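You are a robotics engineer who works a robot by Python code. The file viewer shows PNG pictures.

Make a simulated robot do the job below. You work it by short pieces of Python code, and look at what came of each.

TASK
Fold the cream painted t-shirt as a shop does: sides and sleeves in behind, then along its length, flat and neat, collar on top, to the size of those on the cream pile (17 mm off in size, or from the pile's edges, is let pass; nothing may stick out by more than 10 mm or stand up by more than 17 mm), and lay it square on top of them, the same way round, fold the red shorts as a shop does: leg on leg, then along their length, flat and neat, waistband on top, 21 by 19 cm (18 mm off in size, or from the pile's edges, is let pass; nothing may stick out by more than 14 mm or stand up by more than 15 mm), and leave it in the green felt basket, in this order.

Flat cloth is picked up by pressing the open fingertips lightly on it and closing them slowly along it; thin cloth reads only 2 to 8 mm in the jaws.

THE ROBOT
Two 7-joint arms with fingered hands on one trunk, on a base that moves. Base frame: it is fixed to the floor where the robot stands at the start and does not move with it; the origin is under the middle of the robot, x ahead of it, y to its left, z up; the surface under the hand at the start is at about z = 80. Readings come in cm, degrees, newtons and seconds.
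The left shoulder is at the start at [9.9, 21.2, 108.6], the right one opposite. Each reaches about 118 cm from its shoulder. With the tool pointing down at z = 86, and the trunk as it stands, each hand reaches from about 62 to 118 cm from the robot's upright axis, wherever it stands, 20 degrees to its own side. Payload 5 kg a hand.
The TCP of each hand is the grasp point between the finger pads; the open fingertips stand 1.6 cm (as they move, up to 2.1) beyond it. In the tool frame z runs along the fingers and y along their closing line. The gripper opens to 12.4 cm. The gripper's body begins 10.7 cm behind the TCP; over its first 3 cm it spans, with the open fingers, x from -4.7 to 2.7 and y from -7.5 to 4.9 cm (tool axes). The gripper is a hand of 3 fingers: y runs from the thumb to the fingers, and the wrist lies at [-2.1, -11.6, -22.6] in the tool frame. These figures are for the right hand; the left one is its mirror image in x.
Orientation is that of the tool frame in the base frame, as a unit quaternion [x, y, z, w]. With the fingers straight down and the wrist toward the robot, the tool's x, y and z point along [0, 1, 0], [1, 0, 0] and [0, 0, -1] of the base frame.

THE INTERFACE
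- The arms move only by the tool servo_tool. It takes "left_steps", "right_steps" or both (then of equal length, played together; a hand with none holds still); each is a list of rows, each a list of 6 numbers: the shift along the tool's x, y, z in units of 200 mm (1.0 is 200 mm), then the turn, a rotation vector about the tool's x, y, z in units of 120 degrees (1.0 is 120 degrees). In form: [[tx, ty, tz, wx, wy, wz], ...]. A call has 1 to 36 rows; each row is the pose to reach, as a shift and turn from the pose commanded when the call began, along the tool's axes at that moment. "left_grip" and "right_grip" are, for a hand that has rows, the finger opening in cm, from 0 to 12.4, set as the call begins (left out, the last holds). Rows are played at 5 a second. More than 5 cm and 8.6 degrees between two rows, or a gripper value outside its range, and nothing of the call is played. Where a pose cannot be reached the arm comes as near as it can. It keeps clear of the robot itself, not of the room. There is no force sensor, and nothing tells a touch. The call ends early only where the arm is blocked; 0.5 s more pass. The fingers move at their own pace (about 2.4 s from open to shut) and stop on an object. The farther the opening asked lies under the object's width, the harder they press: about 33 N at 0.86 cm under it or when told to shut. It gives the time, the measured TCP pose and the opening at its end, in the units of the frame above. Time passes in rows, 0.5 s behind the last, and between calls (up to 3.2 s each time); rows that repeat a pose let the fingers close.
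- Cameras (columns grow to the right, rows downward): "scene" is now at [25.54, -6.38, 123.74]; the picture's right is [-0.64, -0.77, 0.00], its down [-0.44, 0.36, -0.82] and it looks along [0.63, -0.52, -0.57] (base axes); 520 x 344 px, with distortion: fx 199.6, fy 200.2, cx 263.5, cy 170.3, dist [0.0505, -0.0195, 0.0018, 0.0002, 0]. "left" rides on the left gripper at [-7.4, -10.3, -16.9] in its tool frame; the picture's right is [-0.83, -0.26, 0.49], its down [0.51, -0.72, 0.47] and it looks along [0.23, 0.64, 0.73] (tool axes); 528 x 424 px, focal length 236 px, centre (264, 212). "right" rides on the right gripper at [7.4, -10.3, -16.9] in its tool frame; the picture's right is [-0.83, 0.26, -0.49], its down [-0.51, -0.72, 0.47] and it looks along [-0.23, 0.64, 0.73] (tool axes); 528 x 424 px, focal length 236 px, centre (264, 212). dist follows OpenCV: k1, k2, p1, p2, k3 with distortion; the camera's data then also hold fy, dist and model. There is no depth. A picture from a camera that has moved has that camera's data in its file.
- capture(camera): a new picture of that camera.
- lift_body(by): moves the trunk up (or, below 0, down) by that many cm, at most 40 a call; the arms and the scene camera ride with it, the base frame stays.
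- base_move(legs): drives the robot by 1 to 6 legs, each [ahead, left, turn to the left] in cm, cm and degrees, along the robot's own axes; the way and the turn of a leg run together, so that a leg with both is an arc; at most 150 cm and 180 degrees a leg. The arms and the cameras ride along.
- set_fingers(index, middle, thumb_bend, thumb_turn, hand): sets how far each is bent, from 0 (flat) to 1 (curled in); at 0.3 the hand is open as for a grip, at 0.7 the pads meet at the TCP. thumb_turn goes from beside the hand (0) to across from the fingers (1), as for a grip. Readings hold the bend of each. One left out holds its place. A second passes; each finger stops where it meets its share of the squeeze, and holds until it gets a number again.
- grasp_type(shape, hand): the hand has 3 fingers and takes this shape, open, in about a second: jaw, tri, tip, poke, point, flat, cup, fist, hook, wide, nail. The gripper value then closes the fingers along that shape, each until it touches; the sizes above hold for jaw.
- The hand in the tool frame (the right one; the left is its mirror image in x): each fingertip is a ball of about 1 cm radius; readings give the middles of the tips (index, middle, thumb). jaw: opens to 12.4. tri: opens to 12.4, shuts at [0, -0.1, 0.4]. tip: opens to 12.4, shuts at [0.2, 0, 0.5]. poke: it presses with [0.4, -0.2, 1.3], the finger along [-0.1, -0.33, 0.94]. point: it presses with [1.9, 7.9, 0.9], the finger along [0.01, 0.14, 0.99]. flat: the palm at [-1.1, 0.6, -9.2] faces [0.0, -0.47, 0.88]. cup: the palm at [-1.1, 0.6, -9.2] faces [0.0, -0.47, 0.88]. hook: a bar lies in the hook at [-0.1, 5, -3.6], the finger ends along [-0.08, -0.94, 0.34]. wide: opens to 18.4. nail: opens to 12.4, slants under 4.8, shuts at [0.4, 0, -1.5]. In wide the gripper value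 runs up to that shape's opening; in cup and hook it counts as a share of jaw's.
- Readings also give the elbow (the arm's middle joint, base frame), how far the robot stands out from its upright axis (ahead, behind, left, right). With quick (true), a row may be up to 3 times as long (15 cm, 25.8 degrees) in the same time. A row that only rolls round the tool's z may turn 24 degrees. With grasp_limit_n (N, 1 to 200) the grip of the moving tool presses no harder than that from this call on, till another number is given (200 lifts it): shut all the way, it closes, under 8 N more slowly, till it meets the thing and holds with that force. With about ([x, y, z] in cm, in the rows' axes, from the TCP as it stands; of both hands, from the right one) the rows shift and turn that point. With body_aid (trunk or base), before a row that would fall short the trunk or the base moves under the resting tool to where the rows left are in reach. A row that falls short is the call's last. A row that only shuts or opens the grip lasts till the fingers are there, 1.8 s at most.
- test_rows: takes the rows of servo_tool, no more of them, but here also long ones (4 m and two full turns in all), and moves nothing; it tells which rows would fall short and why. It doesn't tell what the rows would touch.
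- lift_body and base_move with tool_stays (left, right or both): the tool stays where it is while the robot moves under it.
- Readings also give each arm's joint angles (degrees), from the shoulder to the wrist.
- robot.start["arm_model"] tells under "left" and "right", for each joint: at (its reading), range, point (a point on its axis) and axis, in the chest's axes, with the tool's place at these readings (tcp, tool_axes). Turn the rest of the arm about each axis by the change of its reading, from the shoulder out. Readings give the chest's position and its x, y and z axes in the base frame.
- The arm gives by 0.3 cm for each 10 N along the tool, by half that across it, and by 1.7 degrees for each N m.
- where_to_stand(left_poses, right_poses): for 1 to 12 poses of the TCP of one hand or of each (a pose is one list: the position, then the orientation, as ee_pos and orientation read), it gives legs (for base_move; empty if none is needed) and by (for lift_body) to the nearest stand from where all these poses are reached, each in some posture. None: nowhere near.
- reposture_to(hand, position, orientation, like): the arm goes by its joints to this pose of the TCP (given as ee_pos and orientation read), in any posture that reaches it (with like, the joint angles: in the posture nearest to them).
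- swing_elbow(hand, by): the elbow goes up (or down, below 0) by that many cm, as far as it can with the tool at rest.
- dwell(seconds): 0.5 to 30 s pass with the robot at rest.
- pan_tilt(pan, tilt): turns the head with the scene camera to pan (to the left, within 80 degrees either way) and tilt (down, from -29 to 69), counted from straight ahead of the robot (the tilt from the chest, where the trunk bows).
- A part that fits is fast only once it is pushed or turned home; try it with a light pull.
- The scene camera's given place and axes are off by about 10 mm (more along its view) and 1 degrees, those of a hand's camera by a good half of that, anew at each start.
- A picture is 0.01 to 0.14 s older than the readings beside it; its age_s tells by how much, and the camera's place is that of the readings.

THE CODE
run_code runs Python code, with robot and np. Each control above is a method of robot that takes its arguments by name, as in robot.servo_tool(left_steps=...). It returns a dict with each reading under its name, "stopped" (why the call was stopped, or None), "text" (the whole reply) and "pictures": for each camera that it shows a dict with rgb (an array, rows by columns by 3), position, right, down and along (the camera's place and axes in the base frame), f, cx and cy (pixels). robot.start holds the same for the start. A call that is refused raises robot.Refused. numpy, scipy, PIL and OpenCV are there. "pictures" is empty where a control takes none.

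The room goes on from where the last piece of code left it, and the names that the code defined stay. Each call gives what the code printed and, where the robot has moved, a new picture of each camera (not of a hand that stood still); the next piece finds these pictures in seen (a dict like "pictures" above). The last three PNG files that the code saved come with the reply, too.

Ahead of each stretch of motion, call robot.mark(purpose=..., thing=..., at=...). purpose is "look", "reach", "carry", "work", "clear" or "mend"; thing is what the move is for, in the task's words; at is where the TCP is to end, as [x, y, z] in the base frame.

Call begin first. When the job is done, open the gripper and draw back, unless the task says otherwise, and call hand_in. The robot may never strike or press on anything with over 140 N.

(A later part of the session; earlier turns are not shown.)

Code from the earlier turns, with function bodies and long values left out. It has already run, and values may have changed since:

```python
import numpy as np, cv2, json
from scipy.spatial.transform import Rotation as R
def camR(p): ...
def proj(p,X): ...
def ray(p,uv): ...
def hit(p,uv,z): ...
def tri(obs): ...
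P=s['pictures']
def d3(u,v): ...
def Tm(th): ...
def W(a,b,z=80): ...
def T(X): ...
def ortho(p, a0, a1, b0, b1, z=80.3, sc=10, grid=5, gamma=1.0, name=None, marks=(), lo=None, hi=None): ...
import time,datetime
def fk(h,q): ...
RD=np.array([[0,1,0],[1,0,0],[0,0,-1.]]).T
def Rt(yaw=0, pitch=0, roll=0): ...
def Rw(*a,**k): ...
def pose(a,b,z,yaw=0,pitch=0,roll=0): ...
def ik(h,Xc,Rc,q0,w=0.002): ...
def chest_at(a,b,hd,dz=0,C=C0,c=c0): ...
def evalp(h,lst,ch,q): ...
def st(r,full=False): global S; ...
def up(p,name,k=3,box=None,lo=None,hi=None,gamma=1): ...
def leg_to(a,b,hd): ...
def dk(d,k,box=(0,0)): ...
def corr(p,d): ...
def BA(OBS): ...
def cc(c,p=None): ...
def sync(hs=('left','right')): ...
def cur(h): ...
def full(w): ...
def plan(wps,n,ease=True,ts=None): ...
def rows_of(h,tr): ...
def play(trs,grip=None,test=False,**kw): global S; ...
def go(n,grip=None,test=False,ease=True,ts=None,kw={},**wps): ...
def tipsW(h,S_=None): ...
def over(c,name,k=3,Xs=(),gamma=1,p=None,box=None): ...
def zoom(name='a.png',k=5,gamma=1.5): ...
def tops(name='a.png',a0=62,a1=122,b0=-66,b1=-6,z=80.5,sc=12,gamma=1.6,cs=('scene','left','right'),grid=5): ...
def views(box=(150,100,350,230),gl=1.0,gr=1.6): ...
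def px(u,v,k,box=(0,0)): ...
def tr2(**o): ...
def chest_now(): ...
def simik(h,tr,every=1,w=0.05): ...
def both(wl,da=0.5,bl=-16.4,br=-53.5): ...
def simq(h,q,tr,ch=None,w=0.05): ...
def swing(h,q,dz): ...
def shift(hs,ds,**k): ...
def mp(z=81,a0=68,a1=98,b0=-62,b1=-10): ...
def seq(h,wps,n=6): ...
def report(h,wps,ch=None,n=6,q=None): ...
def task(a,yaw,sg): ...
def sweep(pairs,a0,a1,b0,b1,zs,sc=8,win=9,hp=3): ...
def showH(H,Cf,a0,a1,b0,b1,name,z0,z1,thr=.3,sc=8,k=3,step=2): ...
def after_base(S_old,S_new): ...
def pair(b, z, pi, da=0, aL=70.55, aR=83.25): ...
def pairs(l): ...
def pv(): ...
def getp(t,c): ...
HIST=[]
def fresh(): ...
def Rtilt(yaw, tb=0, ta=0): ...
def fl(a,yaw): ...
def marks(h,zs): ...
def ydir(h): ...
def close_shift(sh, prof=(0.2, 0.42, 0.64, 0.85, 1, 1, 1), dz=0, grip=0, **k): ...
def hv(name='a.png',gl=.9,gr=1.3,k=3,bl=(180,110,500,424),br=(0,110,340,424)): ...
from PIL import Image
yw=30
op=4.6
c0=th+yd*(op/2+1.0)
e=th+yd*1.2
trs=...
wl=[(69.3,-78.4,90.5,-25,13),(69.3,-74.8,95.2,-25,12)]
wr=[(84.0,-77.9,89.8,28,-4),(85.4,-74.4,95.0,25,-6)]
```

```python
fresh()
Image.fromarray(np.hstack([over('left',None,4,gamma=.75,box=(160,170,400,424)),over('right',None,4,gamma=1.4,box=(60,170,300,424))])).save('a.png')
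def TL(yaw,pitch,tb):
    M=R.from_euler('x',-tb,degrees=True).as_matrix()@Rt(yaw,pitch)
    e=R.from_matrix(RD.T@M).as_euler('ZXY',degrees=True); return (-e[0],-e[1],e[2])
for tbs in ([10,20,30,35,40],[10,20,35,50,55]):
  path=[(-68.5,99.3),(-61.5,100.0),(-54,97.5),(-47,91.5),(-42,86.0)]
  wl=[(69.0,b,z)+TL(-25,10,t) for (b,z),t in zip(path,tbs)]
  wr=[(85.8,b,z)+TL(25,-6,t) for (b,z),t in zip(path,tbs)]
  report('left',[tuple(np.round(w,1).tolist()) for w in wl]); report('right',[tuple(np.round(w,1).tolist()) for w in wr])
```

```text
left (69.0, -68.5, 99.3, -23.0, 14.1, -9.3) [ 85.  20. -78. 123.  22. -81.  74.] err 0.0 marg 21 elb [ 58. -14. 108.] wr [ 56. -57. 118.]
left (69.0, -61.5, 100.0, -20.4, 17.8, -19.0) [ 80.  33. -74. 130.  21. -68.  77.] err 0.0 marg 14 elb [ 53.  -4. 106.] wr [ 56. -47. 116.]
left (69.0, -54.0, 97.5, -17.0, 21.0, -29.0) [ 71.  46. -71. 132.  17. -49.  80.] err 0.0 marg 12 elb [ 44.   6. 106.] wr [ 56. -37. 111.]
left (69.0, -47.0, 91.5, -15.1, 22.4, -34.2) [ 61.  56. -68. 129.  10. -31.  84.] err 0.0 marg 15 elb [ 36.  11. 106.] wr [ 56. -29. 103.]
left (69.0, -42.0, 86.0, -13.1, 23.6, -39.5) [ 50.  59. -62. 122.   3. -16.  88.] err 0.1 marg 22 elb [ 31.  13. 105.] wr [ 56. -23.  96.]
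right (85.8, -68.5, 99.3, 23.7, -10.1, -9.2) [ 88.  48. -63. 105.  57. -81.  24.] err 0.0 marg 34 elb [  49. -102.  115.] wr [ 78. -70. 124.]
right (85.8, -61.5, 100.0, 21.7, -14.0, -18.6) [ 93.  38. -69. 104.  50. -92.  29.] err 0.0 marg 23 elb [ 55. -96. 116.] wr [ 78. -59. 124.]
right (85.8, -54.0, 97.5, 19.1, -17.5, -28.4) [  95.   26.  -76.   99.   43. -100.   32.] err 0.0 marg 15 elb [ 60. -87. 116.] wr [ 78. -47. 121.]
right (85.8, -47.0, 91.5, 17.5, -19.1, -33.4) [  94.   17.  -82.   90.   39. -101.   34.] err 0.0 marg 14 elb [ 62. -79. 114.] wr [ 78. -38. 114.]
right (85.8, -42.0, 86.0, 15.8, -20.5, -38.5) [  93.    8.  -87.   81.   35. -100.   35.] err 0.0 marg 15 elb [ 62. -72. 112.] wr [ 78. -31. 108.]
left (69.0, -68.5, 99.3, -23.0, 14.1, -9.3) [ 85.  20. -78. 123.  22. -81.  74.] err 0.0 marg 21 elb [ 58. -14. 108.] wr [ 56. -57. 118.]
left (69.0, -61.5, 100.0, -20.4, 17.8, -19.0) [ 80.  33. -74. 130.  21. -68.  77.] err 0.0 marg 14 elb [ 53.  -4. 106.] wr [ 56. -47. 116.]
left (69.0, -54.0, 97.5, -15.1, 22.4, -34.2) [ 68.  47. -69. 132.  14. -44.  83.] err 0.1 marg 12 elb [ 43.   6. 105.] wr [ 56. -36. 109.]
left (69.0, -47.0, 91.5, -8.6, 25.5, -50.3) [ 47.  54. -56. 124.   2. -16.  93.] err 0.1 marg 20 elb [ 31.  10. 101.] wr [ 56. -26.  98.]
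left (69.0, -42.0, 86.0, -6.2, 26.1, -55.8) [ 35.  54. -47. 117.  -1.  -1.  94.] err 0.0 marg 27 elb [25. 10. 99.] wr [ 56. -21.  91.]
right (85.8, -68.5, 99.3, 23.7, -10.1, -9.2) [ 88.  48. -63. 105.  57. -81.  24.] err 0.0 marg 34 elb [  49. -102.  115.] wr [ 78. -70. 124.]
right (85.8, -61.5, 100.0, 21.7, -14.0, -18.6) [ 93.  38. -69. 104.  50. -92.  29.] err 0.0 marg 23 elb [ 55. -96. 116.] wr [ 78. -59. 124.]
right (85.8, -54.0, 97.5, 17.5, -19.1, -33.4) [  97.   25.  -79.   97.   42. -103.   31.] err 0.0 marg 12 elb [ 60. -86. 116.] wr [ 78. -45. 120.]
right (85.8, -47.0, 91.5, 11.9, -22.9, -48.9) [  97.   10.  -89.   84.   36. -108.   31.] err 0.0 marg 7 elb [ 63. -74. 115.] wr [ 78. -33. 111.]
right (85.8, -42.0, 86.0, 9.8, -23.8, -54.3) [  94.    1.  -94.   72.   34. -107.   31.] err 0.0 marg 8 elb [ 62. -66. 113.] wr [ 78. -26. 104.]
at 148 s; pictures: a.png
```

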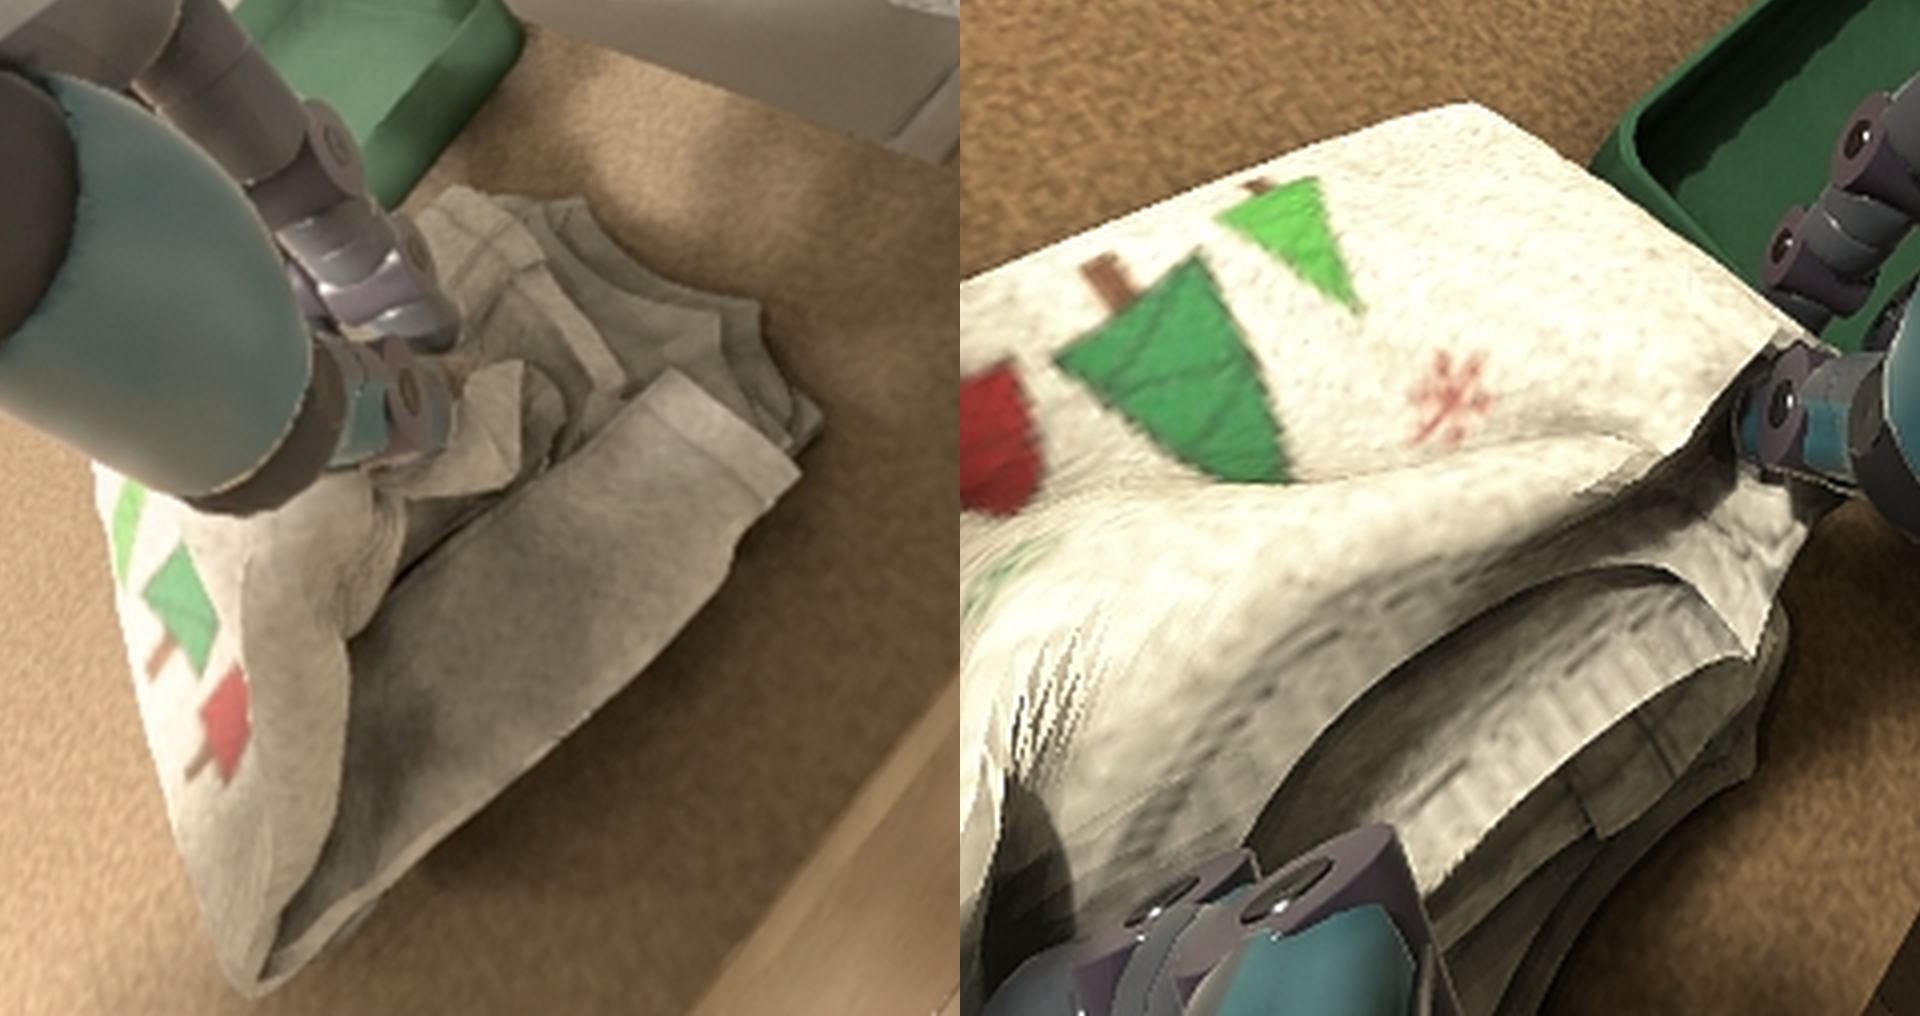

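```python
path=[(-68.5,99.3),(-61.5,100.3),(-54,98.0),(-47.5,92.8),(-44,88.5)]; tbs=[10,20,30,36,42]
aL=[69.6,70,70.3,70.5,70.5]; aR=[86.2,86.8,87.2,87.4,87.4]
wl=[(a,b,z)+TL(-25,10,t) for a,(b,z),t in zip(aL,path,tbs)]
wr=[(a,b,z)+TL(25,-6,t) for a,(b,z),t in zip(aR,path,tbs)]
robot.mark(purpose='mend',thing='cream painted t-shirt',at=[float(x) for x in W(79,-44,88.5)])
go(18,left=wl,right=wr,ts=[.2,.4,.62,.84,1])
fresh()
Image.fromarray(np.hstack([over('left',None,2,gamma=1),over('right',None,2,gamma=1.4)])).save('a.png')
up(seen['scene'],'b.png',7,box=(200,100,400,240),gamma=1.3)
```

```text
t 152.6 stopped None wall 115s ["left joints allow a turn about the tool's z of", "right joints allow a turn about the tool's z of"]
  left [ 70.36 -44.    88.53] err [-0.14 -0.    0.03] rot [ 0.2  0.  -0. ] w 0.01 tipz [88.92 87.3  87.59] tips [[-1.0, 0.33, 0.51], [1.73, 0.33, 0.46], [0.21, -1.34, 0.4]] elb [ 33.  12. 104.] q [ 52.  57. -62. 122.   6. -17.  88.]
  right [ 87.24 -44.1   88.49] err [-0.16 -0.1  -0.01] rot [-0.   0.3 -0. ] w 0.0 tipz [87.19 89.47 88.48] tips [[1.02, 0.82, 0.55], [-1.69, -0.19, 0.15], [0.2, -1.13, 0.41]] elb [ 62. -73. 113.] q [  93.    9.  -86.   80.   35. -102.   32.]
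at 153 s; pictures: scene, right, left, b.png
```

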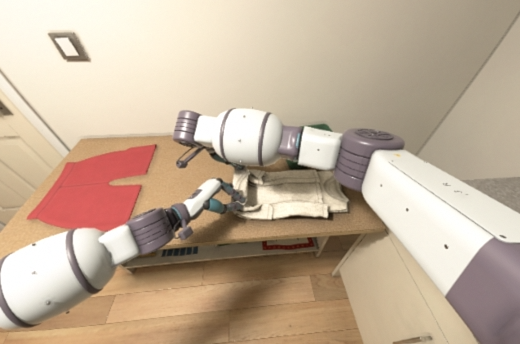

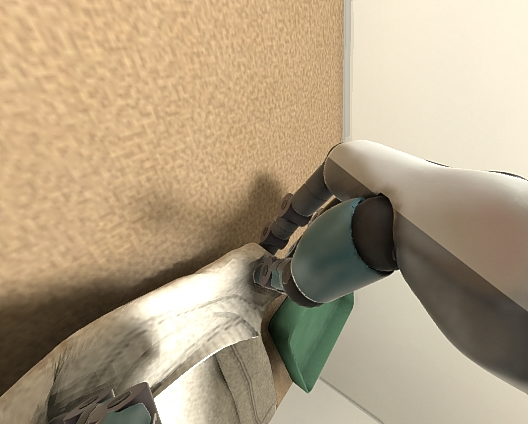

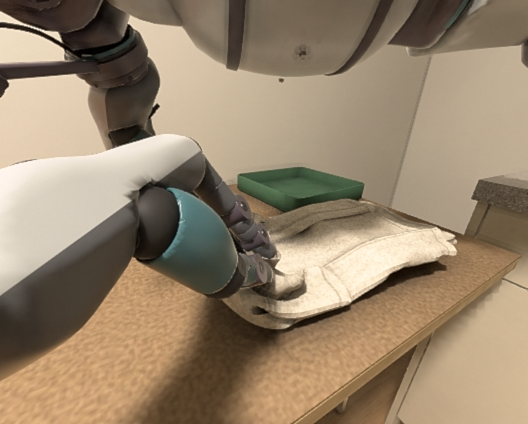

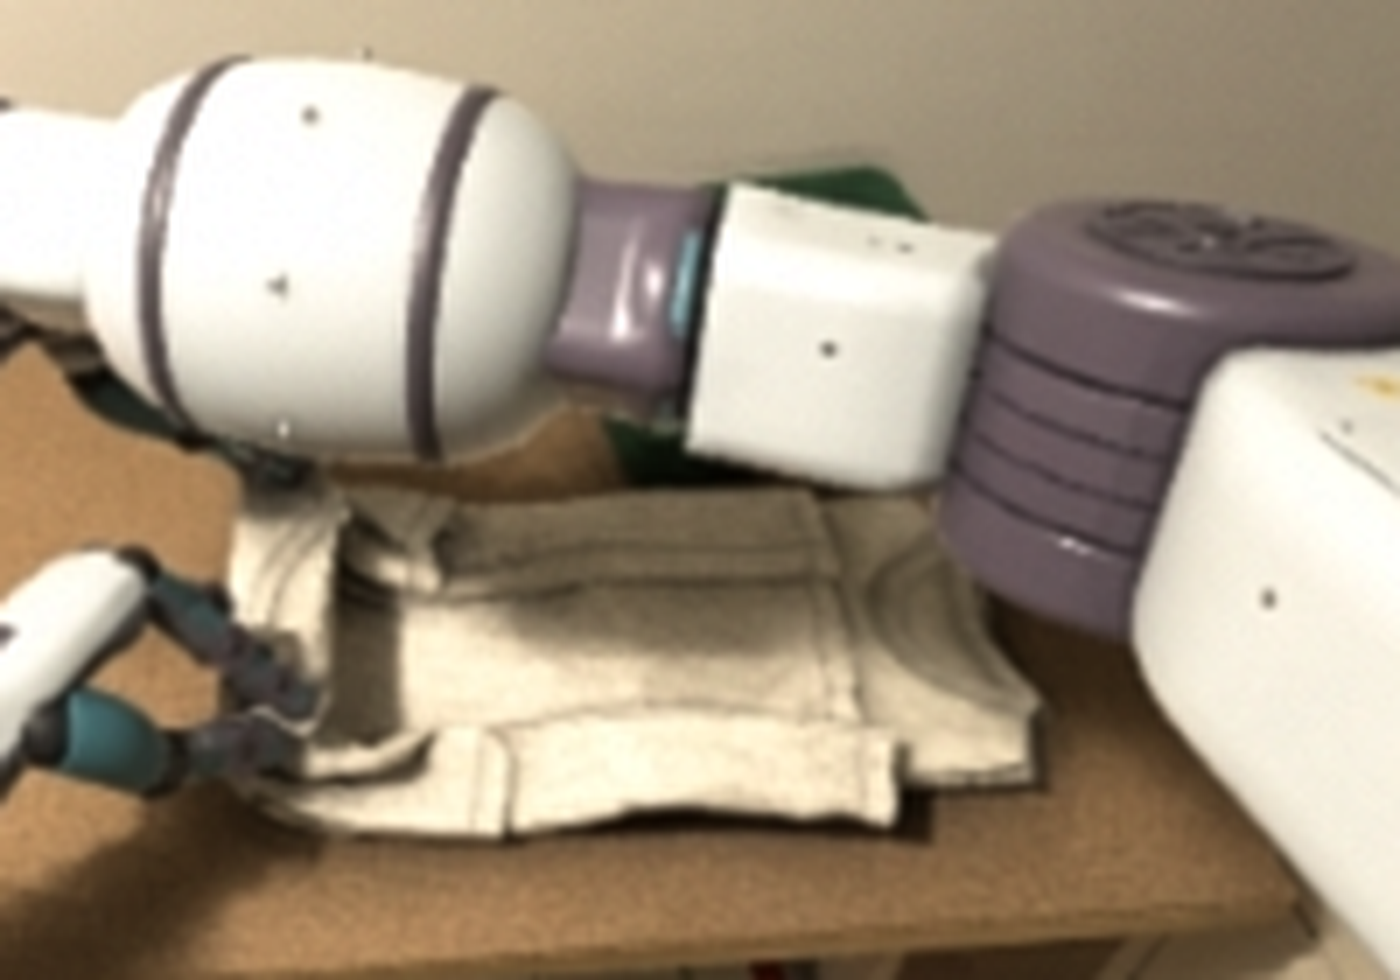

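```python
fresh()
Image.fromarray(over('left',None,6,gamma=1.5,box=(200,160,480,350))).save('a.png')
ortho(cc('scene'),60,96,-88,-32,z=83.5,sc=24,grid=2,gamma=1.3,name='b.png')
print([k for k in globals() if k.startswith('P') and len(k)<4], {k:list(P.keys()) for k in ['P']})
ortho(cc('scene',P['scene']),60,124,-65,0,z=80.3,sc=16,grid=5,gamma=1.3,name='c.png');
```

```text
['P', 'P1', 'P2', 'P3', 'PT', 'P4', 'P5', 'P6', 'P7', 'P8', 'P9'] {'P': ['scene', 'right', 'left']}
at 153 s; pictures: a.png, b.png, c.png
```

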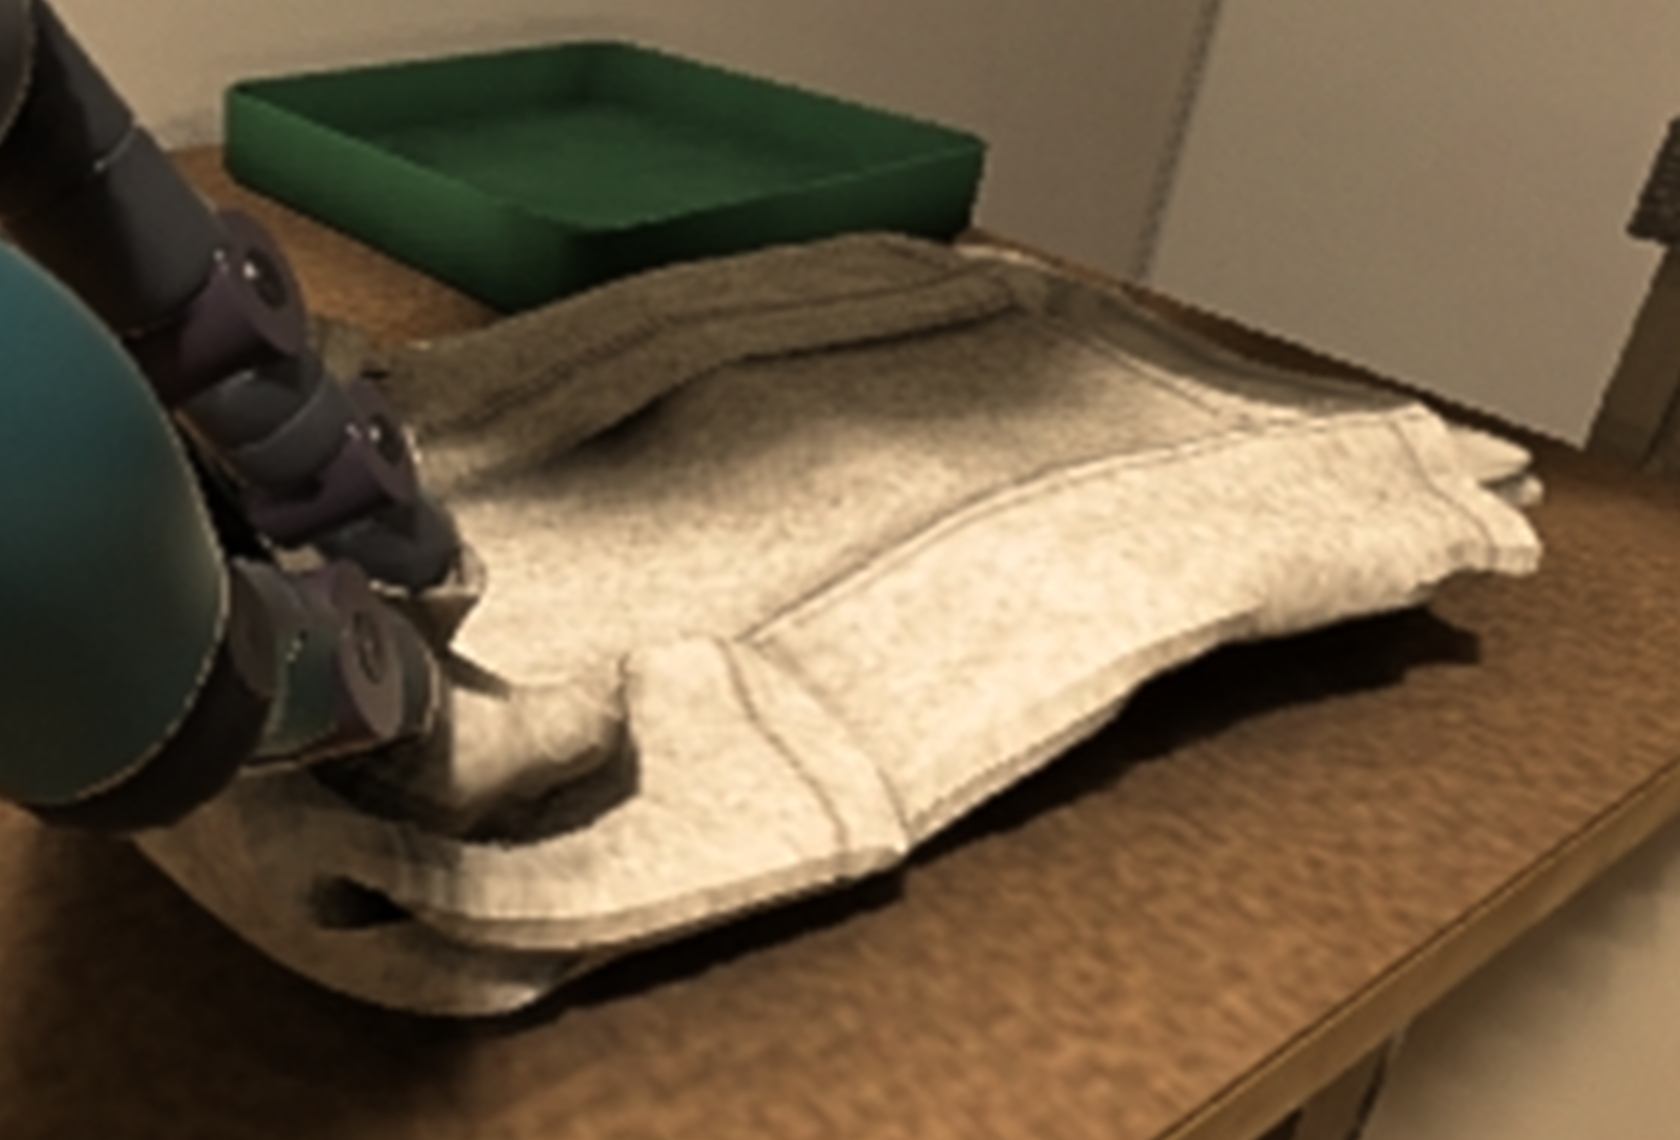

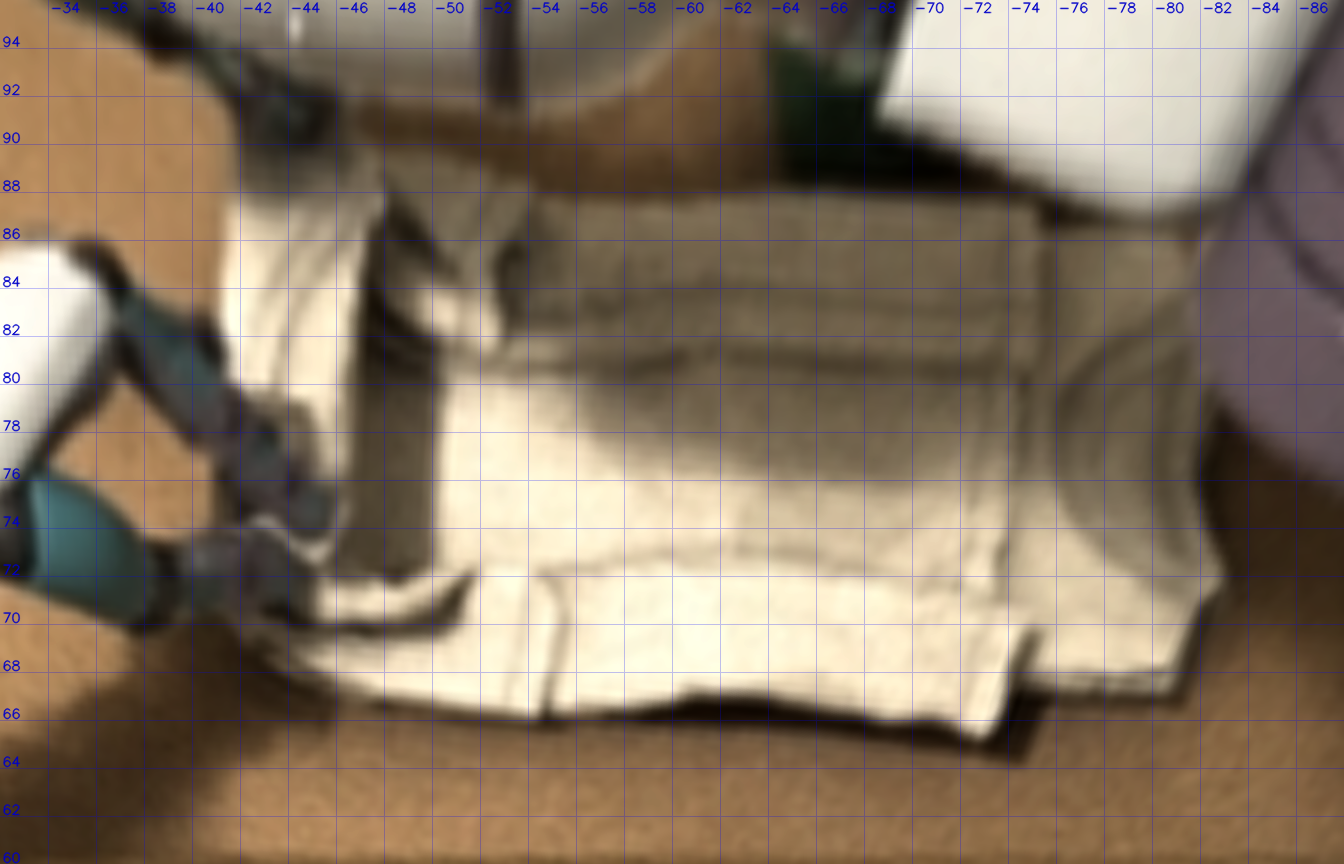

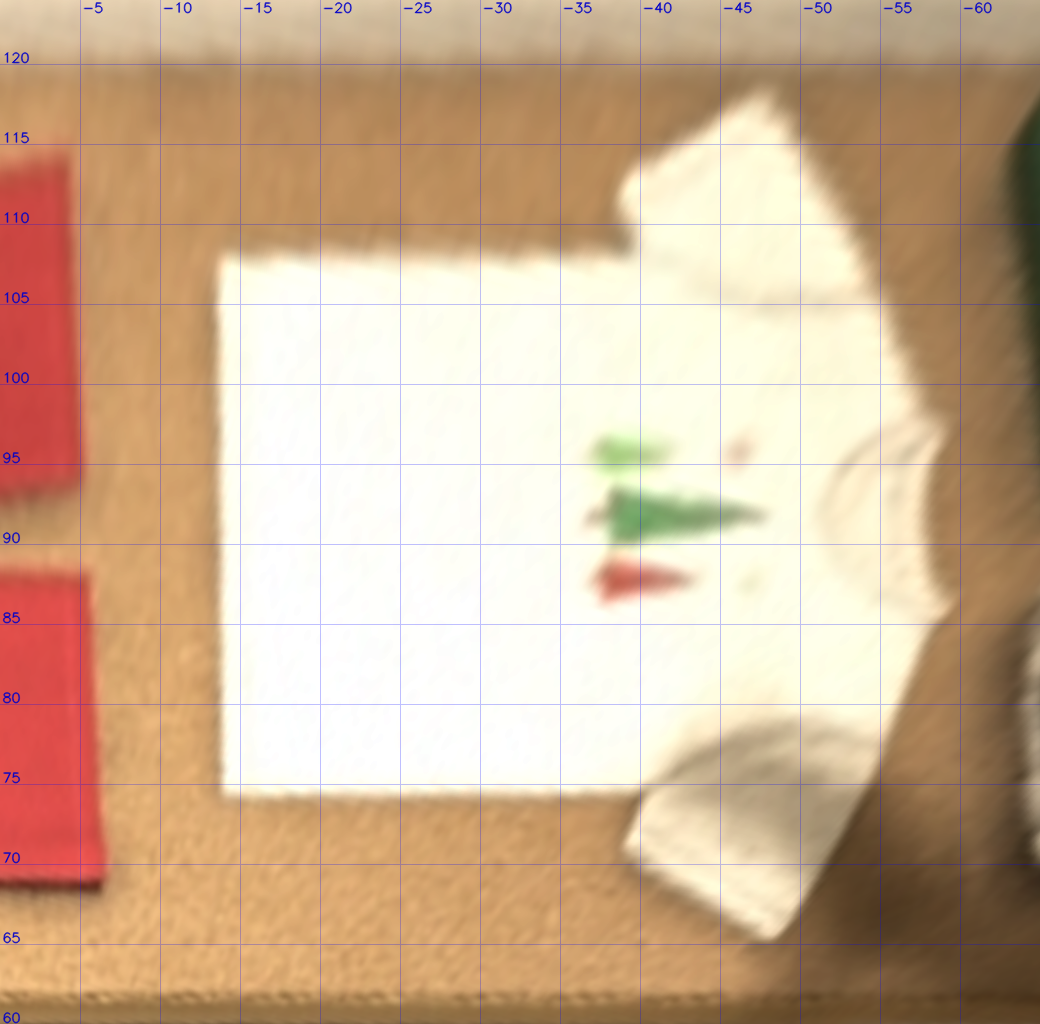

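```python
robot.mark(purpose='mend',thing='cream painted t-shirt',at=[float(x) for x in W(79,-26,88.5)])
So=S
t0=time.time(); S=robot.base_move(legs=[[0,18,0]]); print(time.time()-t0,S['stopped'],S['t'],S['robot x, y, heading'])
after_base(So,S)
print(cur('left').round(2),cur('right').round(2)); st(S)
fresh()
Image.fromarray(over('left',None,5,gamma=1.5,box=(180,160,480,360))).save('a.png')
ortho(cc('scene'),60,96,-76,-14,z=81.5,sc=22,grid=2,gamma=1.3,name='b.png');
```

```text
42.54290437698364 None 155.1 [-1.96, -31.67, -23.4]
base [ 10.8 -29.8   0. ] 0.1
[ 70.47 -26.37  88.52 -12.11  24.11 -41.52] [ 87.17 -26.14  88.6   15.11 -21.16 -39.98]
t 155.1 stopped None
left [ 70.47 -26.37  88.52] z [ 0.16 -0.71 -0.68] y [ 0.89 -0.19  0.41] w 0.01 q [52.3, 56.9, -61.9, 122.2, 6.0, -17.5, 87.5] elb [ 33.  30. 105.]
right [ 87.17 -26.14  88.6 ] z [-0.1  -0.69 -0.71] y [ 0.9   0.24 -0.36] w 0.0 q [93.2, 9.4, -85.5, 80.4, 34.9, -101.8, 32.1] elb [ 62. -55. 113.]
at 155 s; pictures: scene, right, left, a.png, b.png
```

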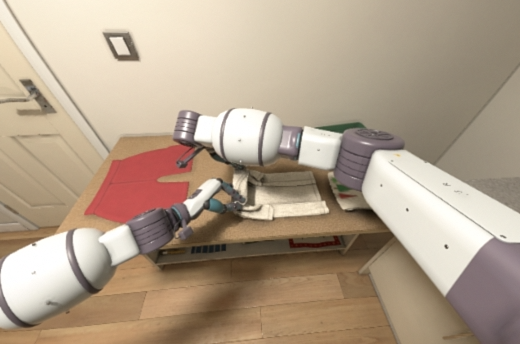

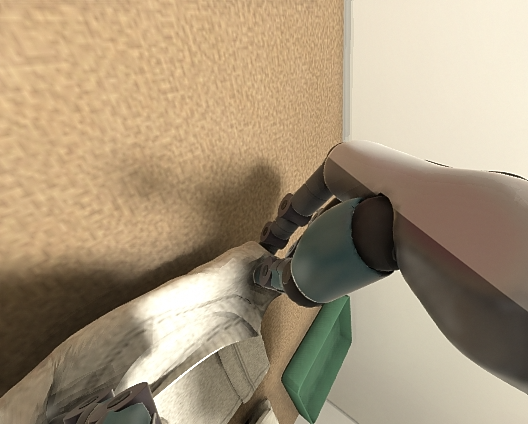

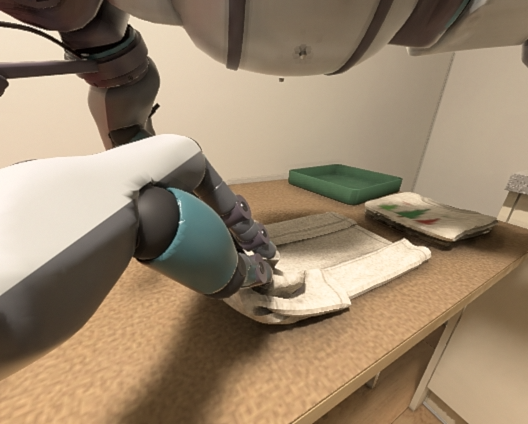

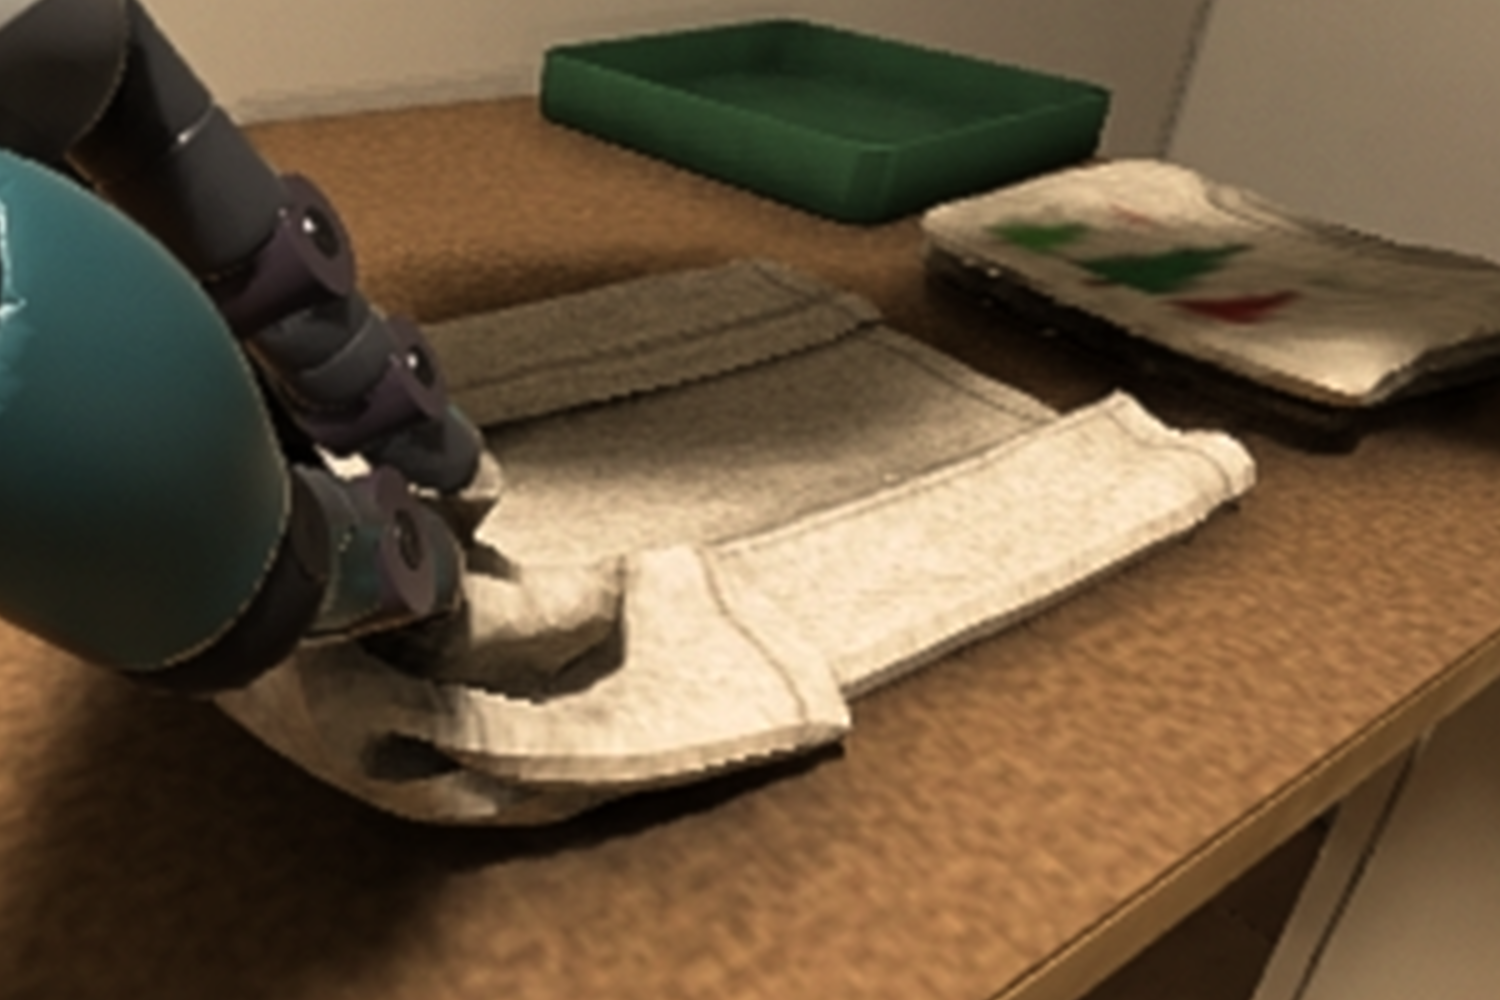

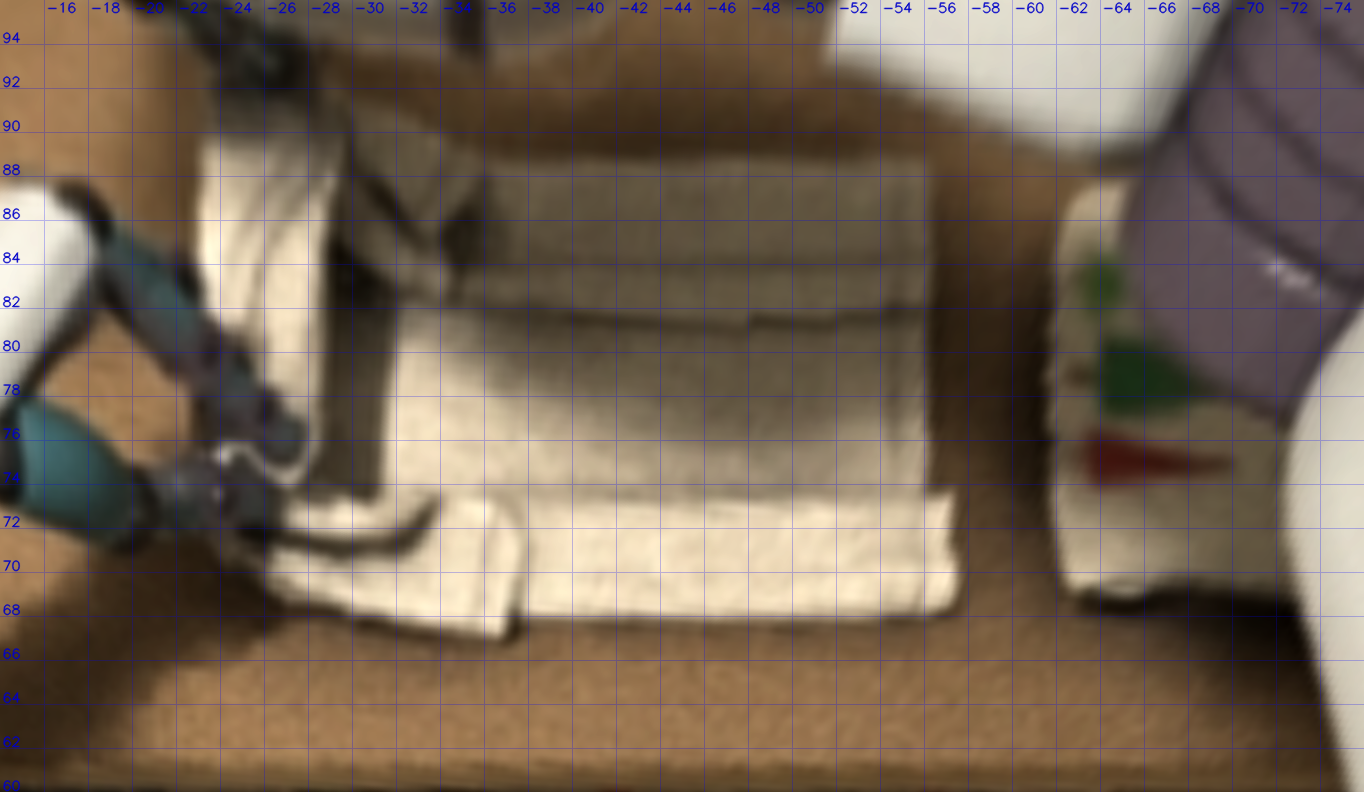

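```python
for tb in (55,62,70):
  for yr,pr in ((25,-6),(10,0),(40,0),(25,10)):
    wr=[(87.2,-22,91)+TL(yr,pr,tb),(87.2,-17,90)+TL(yr,pr,tb),(87.4,-12,92)+TL(yr,pr,tb-8)]
    o=simq('right',S['right_joint angles'],seq('right',wr,6))
    print(tb,yr,pr,[ (round(o[i][1],1),round(o[i][2])) for i in (5,11,17)],o[11][0].round(0),'wr',o[11][3][5].round(0))
  wl=[(70.5,-22,91)+TL(-25,10,tb),(70.5,-17,90)+TL(-25,10,tb),(70.3,-12,92)+TL(-25,10,tb-8)]
  report('left',[tuple(np.round(w,1).tolist()) for w in wl])
```

```text
55 25 -6 [(np.float64(0.0), 6), (np.float64(0.0), 8), (np.float64(0.0), 11)] [  96.   -8.  -92.   61.   34. -107.   28.] wr [ 80.  -1. 108.]
55 10 0 [(np.float64(0.0), 4), (np.float64(0.0), 5), (np.float64(0.0), 8)] [  95.   -7.  -94.   67.   24. -110.   41.] wr [ 76.  -1. 106.]
55 40 0 [(np.float64(0.0), 13), (np.float64(0.0), 14), (np.float64(0.0), 17)] [  97.   -4.  -90.   67.   39. -101.   16.] wr [ 80.  -4. 110.]
55 25 10 [(np.float64(0.0), 14), (np.float64(0.0), 15), (np.float64(0.0), 18)] [  96.    0.  -93.   78.   27. -100.   31.] wr [ 74.  -5. 108.]
left (70.5, -22.0, 91.0, -6.2, 26.1, -55.8) [ 40.  59. -48. 119.   6.  -2.  93.] err 0.1 marg 25 elb [ 27.  31. 103.] wr [58. -1. 96.]
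left (70.5, -17.0, 90.0, -6.2, 26.1, -55.8) [ 36.  63. -45. 117.   7.   5.  94.] err 0.0 marg 27 elb [ 25.  32. 106.] wr [58.  4. 95.]
left (70.3, -12.0, 92.0, -10.0, 25.0, -47.0) [ 43.  72. -51. 119.   7.   3.  96.] err 0.1 marg 25 elb [ 25.  36. 113.] wr [ 57.   9. 100.]
62 25 -6 [(np.float64(0.0), 4), (np.float64(0.0), 6), (np.float64(0.0), 9)] [  96.  -12.  -96.   55.   33. -109.   25.] wr [ 80.   1. 106.]
62 10 0 [(np.float64(0.0), 2), (np.float64(0.0), 4), (np.float64(0.0), 6)] [  95.  -10.  -98.   62.   24. -111.   38.] wr [ 76.   1. 104.]
62 40 0 [(np.float64(0.0), 10), (np.float64(0.0), 11), (np.float64(0.0), 13)] [  97.   -7.  -94.   62.   38. -104.   14.] wr [ 80.  -1. 109.]
62 25 10 [(np.float64(0.0), 11), (np.float64(0.0), 12), (np.float64(0.0), 15)] [  97.   -3.  -96.   74.   27. -103.   28.] wr [ 74.  -3. 107.]
left (70.5, -22.0, 91.0, -2.7, 26.7, -63.6) [ 34.  55. -42. 116.   7.   5.  93.] err 0.1 marg 28 elb [ 25.  29. 100.] wr [58. -0. 93.]
left (70.5, -17.0, 90.0, -2.7, 26.7, -63.6) [ 31.  59. -40. 114.   8.  11.  94.] err 0.0 marg 30 elb [ 23.  31. 103.] wr [58.  5. 92.]
left (70.3, -12.0, 92.0, -6.7, 26.0, -54.7) [ 35.  69. -42. 117.   8.   9.  96.] err 0.0 marg 27 elb [ 23.  35. 110.] wr [57.  9. 97.]
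70 25 -6 [(np.float64(0.1), 1), (np.float64(0.0), 4), (np.float64(0.0), 4)] [  96.  -16. -100.   49.   31. -111.   21.] wr [ 80.   3. 104.]
70 10 0 [(np.float64(0.1), 0), (np.float64(0.0), 2), (np.float64(0.0), 5)] [  96.  -13. -103.   56.   24. -113.   34.] wr [ 76.   3. 102.]
70 40 0 [(np.float64(0.0), 7), (np.float64(0.0), 9), (np.float64(0.0), 9)] [  97.  -12.  -97.   56.   37. -106.   10.] wr [ 80.   1. 106.]
70 25 10 [(np.float64(0.0), 8), (np.float64(0.0), 10), (np.float64(0.0), 12)] [  97.   -6. -100.   69.   26. -105.   25.] wr [ 74.  -1. 105.]
left (70.5, -22.0, 91.0, 1.3, 26.8, -72.5) [ 30.  51. -38. 113.   9.  12.  93.] err 0.1 marg 31 elb [23. 27. 98.] wr [58. -0. 90.]
left (70.5, -17.0, 90.0, 1.3, 26.8, -72.5) [ 28.  55. -36. 111.  10.  18.  94.] err 0.0 marg 33 elb [ 22.  29. 100.] wr [58.  5. 89.]
left (70.3, -12.0, 92.0, -2.7, 26.7, -63.6) [ 29.  65. -36. 114.  10.  15.  96.] err 0.0 marg 30 elb [ 22.  33. 107.] wr [57. 10. 94.]
at 155 s; pictures: none, as the robot has not moved
```

```python
robot.mark(purpose='mend',thing='cream painted t-shirt',at=[float(x) for x in W(79,-23.5,91.3)])
go(6,left=[(70.5,-23.8,91.3)+TL(-25,10,66)],right=[(87.3,-23.8,91.3)+TL(31,-1,66)])
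fresh(); P10=HIST[-1][1]
wl=[(70.3,-21.5,91.0)+TL(-25,10,66),(69.6,-15.5,93)+TL(-25,10,58),(69.5,-13,97.5)+TL(-22,8,42)]
wr=[(87.3,-21.5,91.0)+TL(31,-1,66),(87.9,-15.5,93)+TL(31,-1,58),(88,-15,99)+TL(27,-1,42)]
go(8,grip=3.5,left=wl,right=wr,ts=[.25,.62,1])
fresh()
Image.fromarray(np.hstack([over('left',None,3,gamma=1.5,p=P10['left'],box=(150,140,480,400)),over('left',None,3,gamma=1.5,box=(150,140,480,400))])).save('a.png')
ortho(cc('scene'),60,96,-64,0,z=81.3,sc=22,grid=2,gamma=1.3,name='b.png');
```

```text
t 157.6 stopped None wall 36s ["left joints allow a turn about the tool's z of", "right joints allow a turn about the tool's z of"]
  left [ 70.65 -23.67  91.47] err [0.15 0.13 0.17] rot [0.3 0.  0.4] w 0.01 tipz [92.27 90.05 90.55] tips [[-1.0, 0.33, 0.51], [1.7, 0.39, 0.57], [0.21, -1.34, 0.4]] elb [25. 27. 98.] q [ 33.  52. -41. 116.   6.   6.  94.]
  right [ 87.36 -24.01  91.29] err [ 0.06 -0.21 -0.01] rot [-0.3 -0.2  0.3] w 0.0 tipz [89.88 92.7  91.43] tips [[1.02, 0.82, 0.55], [-1.73, -0.33, 0.26], [0.28, -1.11, 0.4]] elb [ 63. -47. 115.] q [  97.   -1.  -95.   71.   32. -110.   20.]
t 160.1 stopped None wall 31s ["left joints allow a turn about the tool's z of", "right joints allow a turn about the tool's z of"]
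  left [ 69.43 -12.87  97.42] err [-0.07  0.13 -0.08] rot [-0.1 -0.1  0. ] w 3.5 tipz [98.57 97.06 96.18] tips [[-0.79, 2.77, 0.46], [1.59, 2.7, 0.46], [0.03, -2.85, 0.31]] elb [ 28.  37. 121.] q [ 76.  78. -80. 127.  17.  -7.  95.]
  right [ 87.89 -15.09  98.83] err [-0.11 -0.09 -0.17] rot [-0.  -0.4  0.1] w 3.56 tipz [97.05 98.57 99.49] tips [[0.9, 2.68, 0.53], [-1.51, 2.78, 0.4], [-0.07, -2.9, 0.41]] elb [ 64. -47. 120.] q [ 102.   -1.  -85.   75.   40. -103.   31.]
at 160 s; pictures: scene, right, left, a.png, b.png
```

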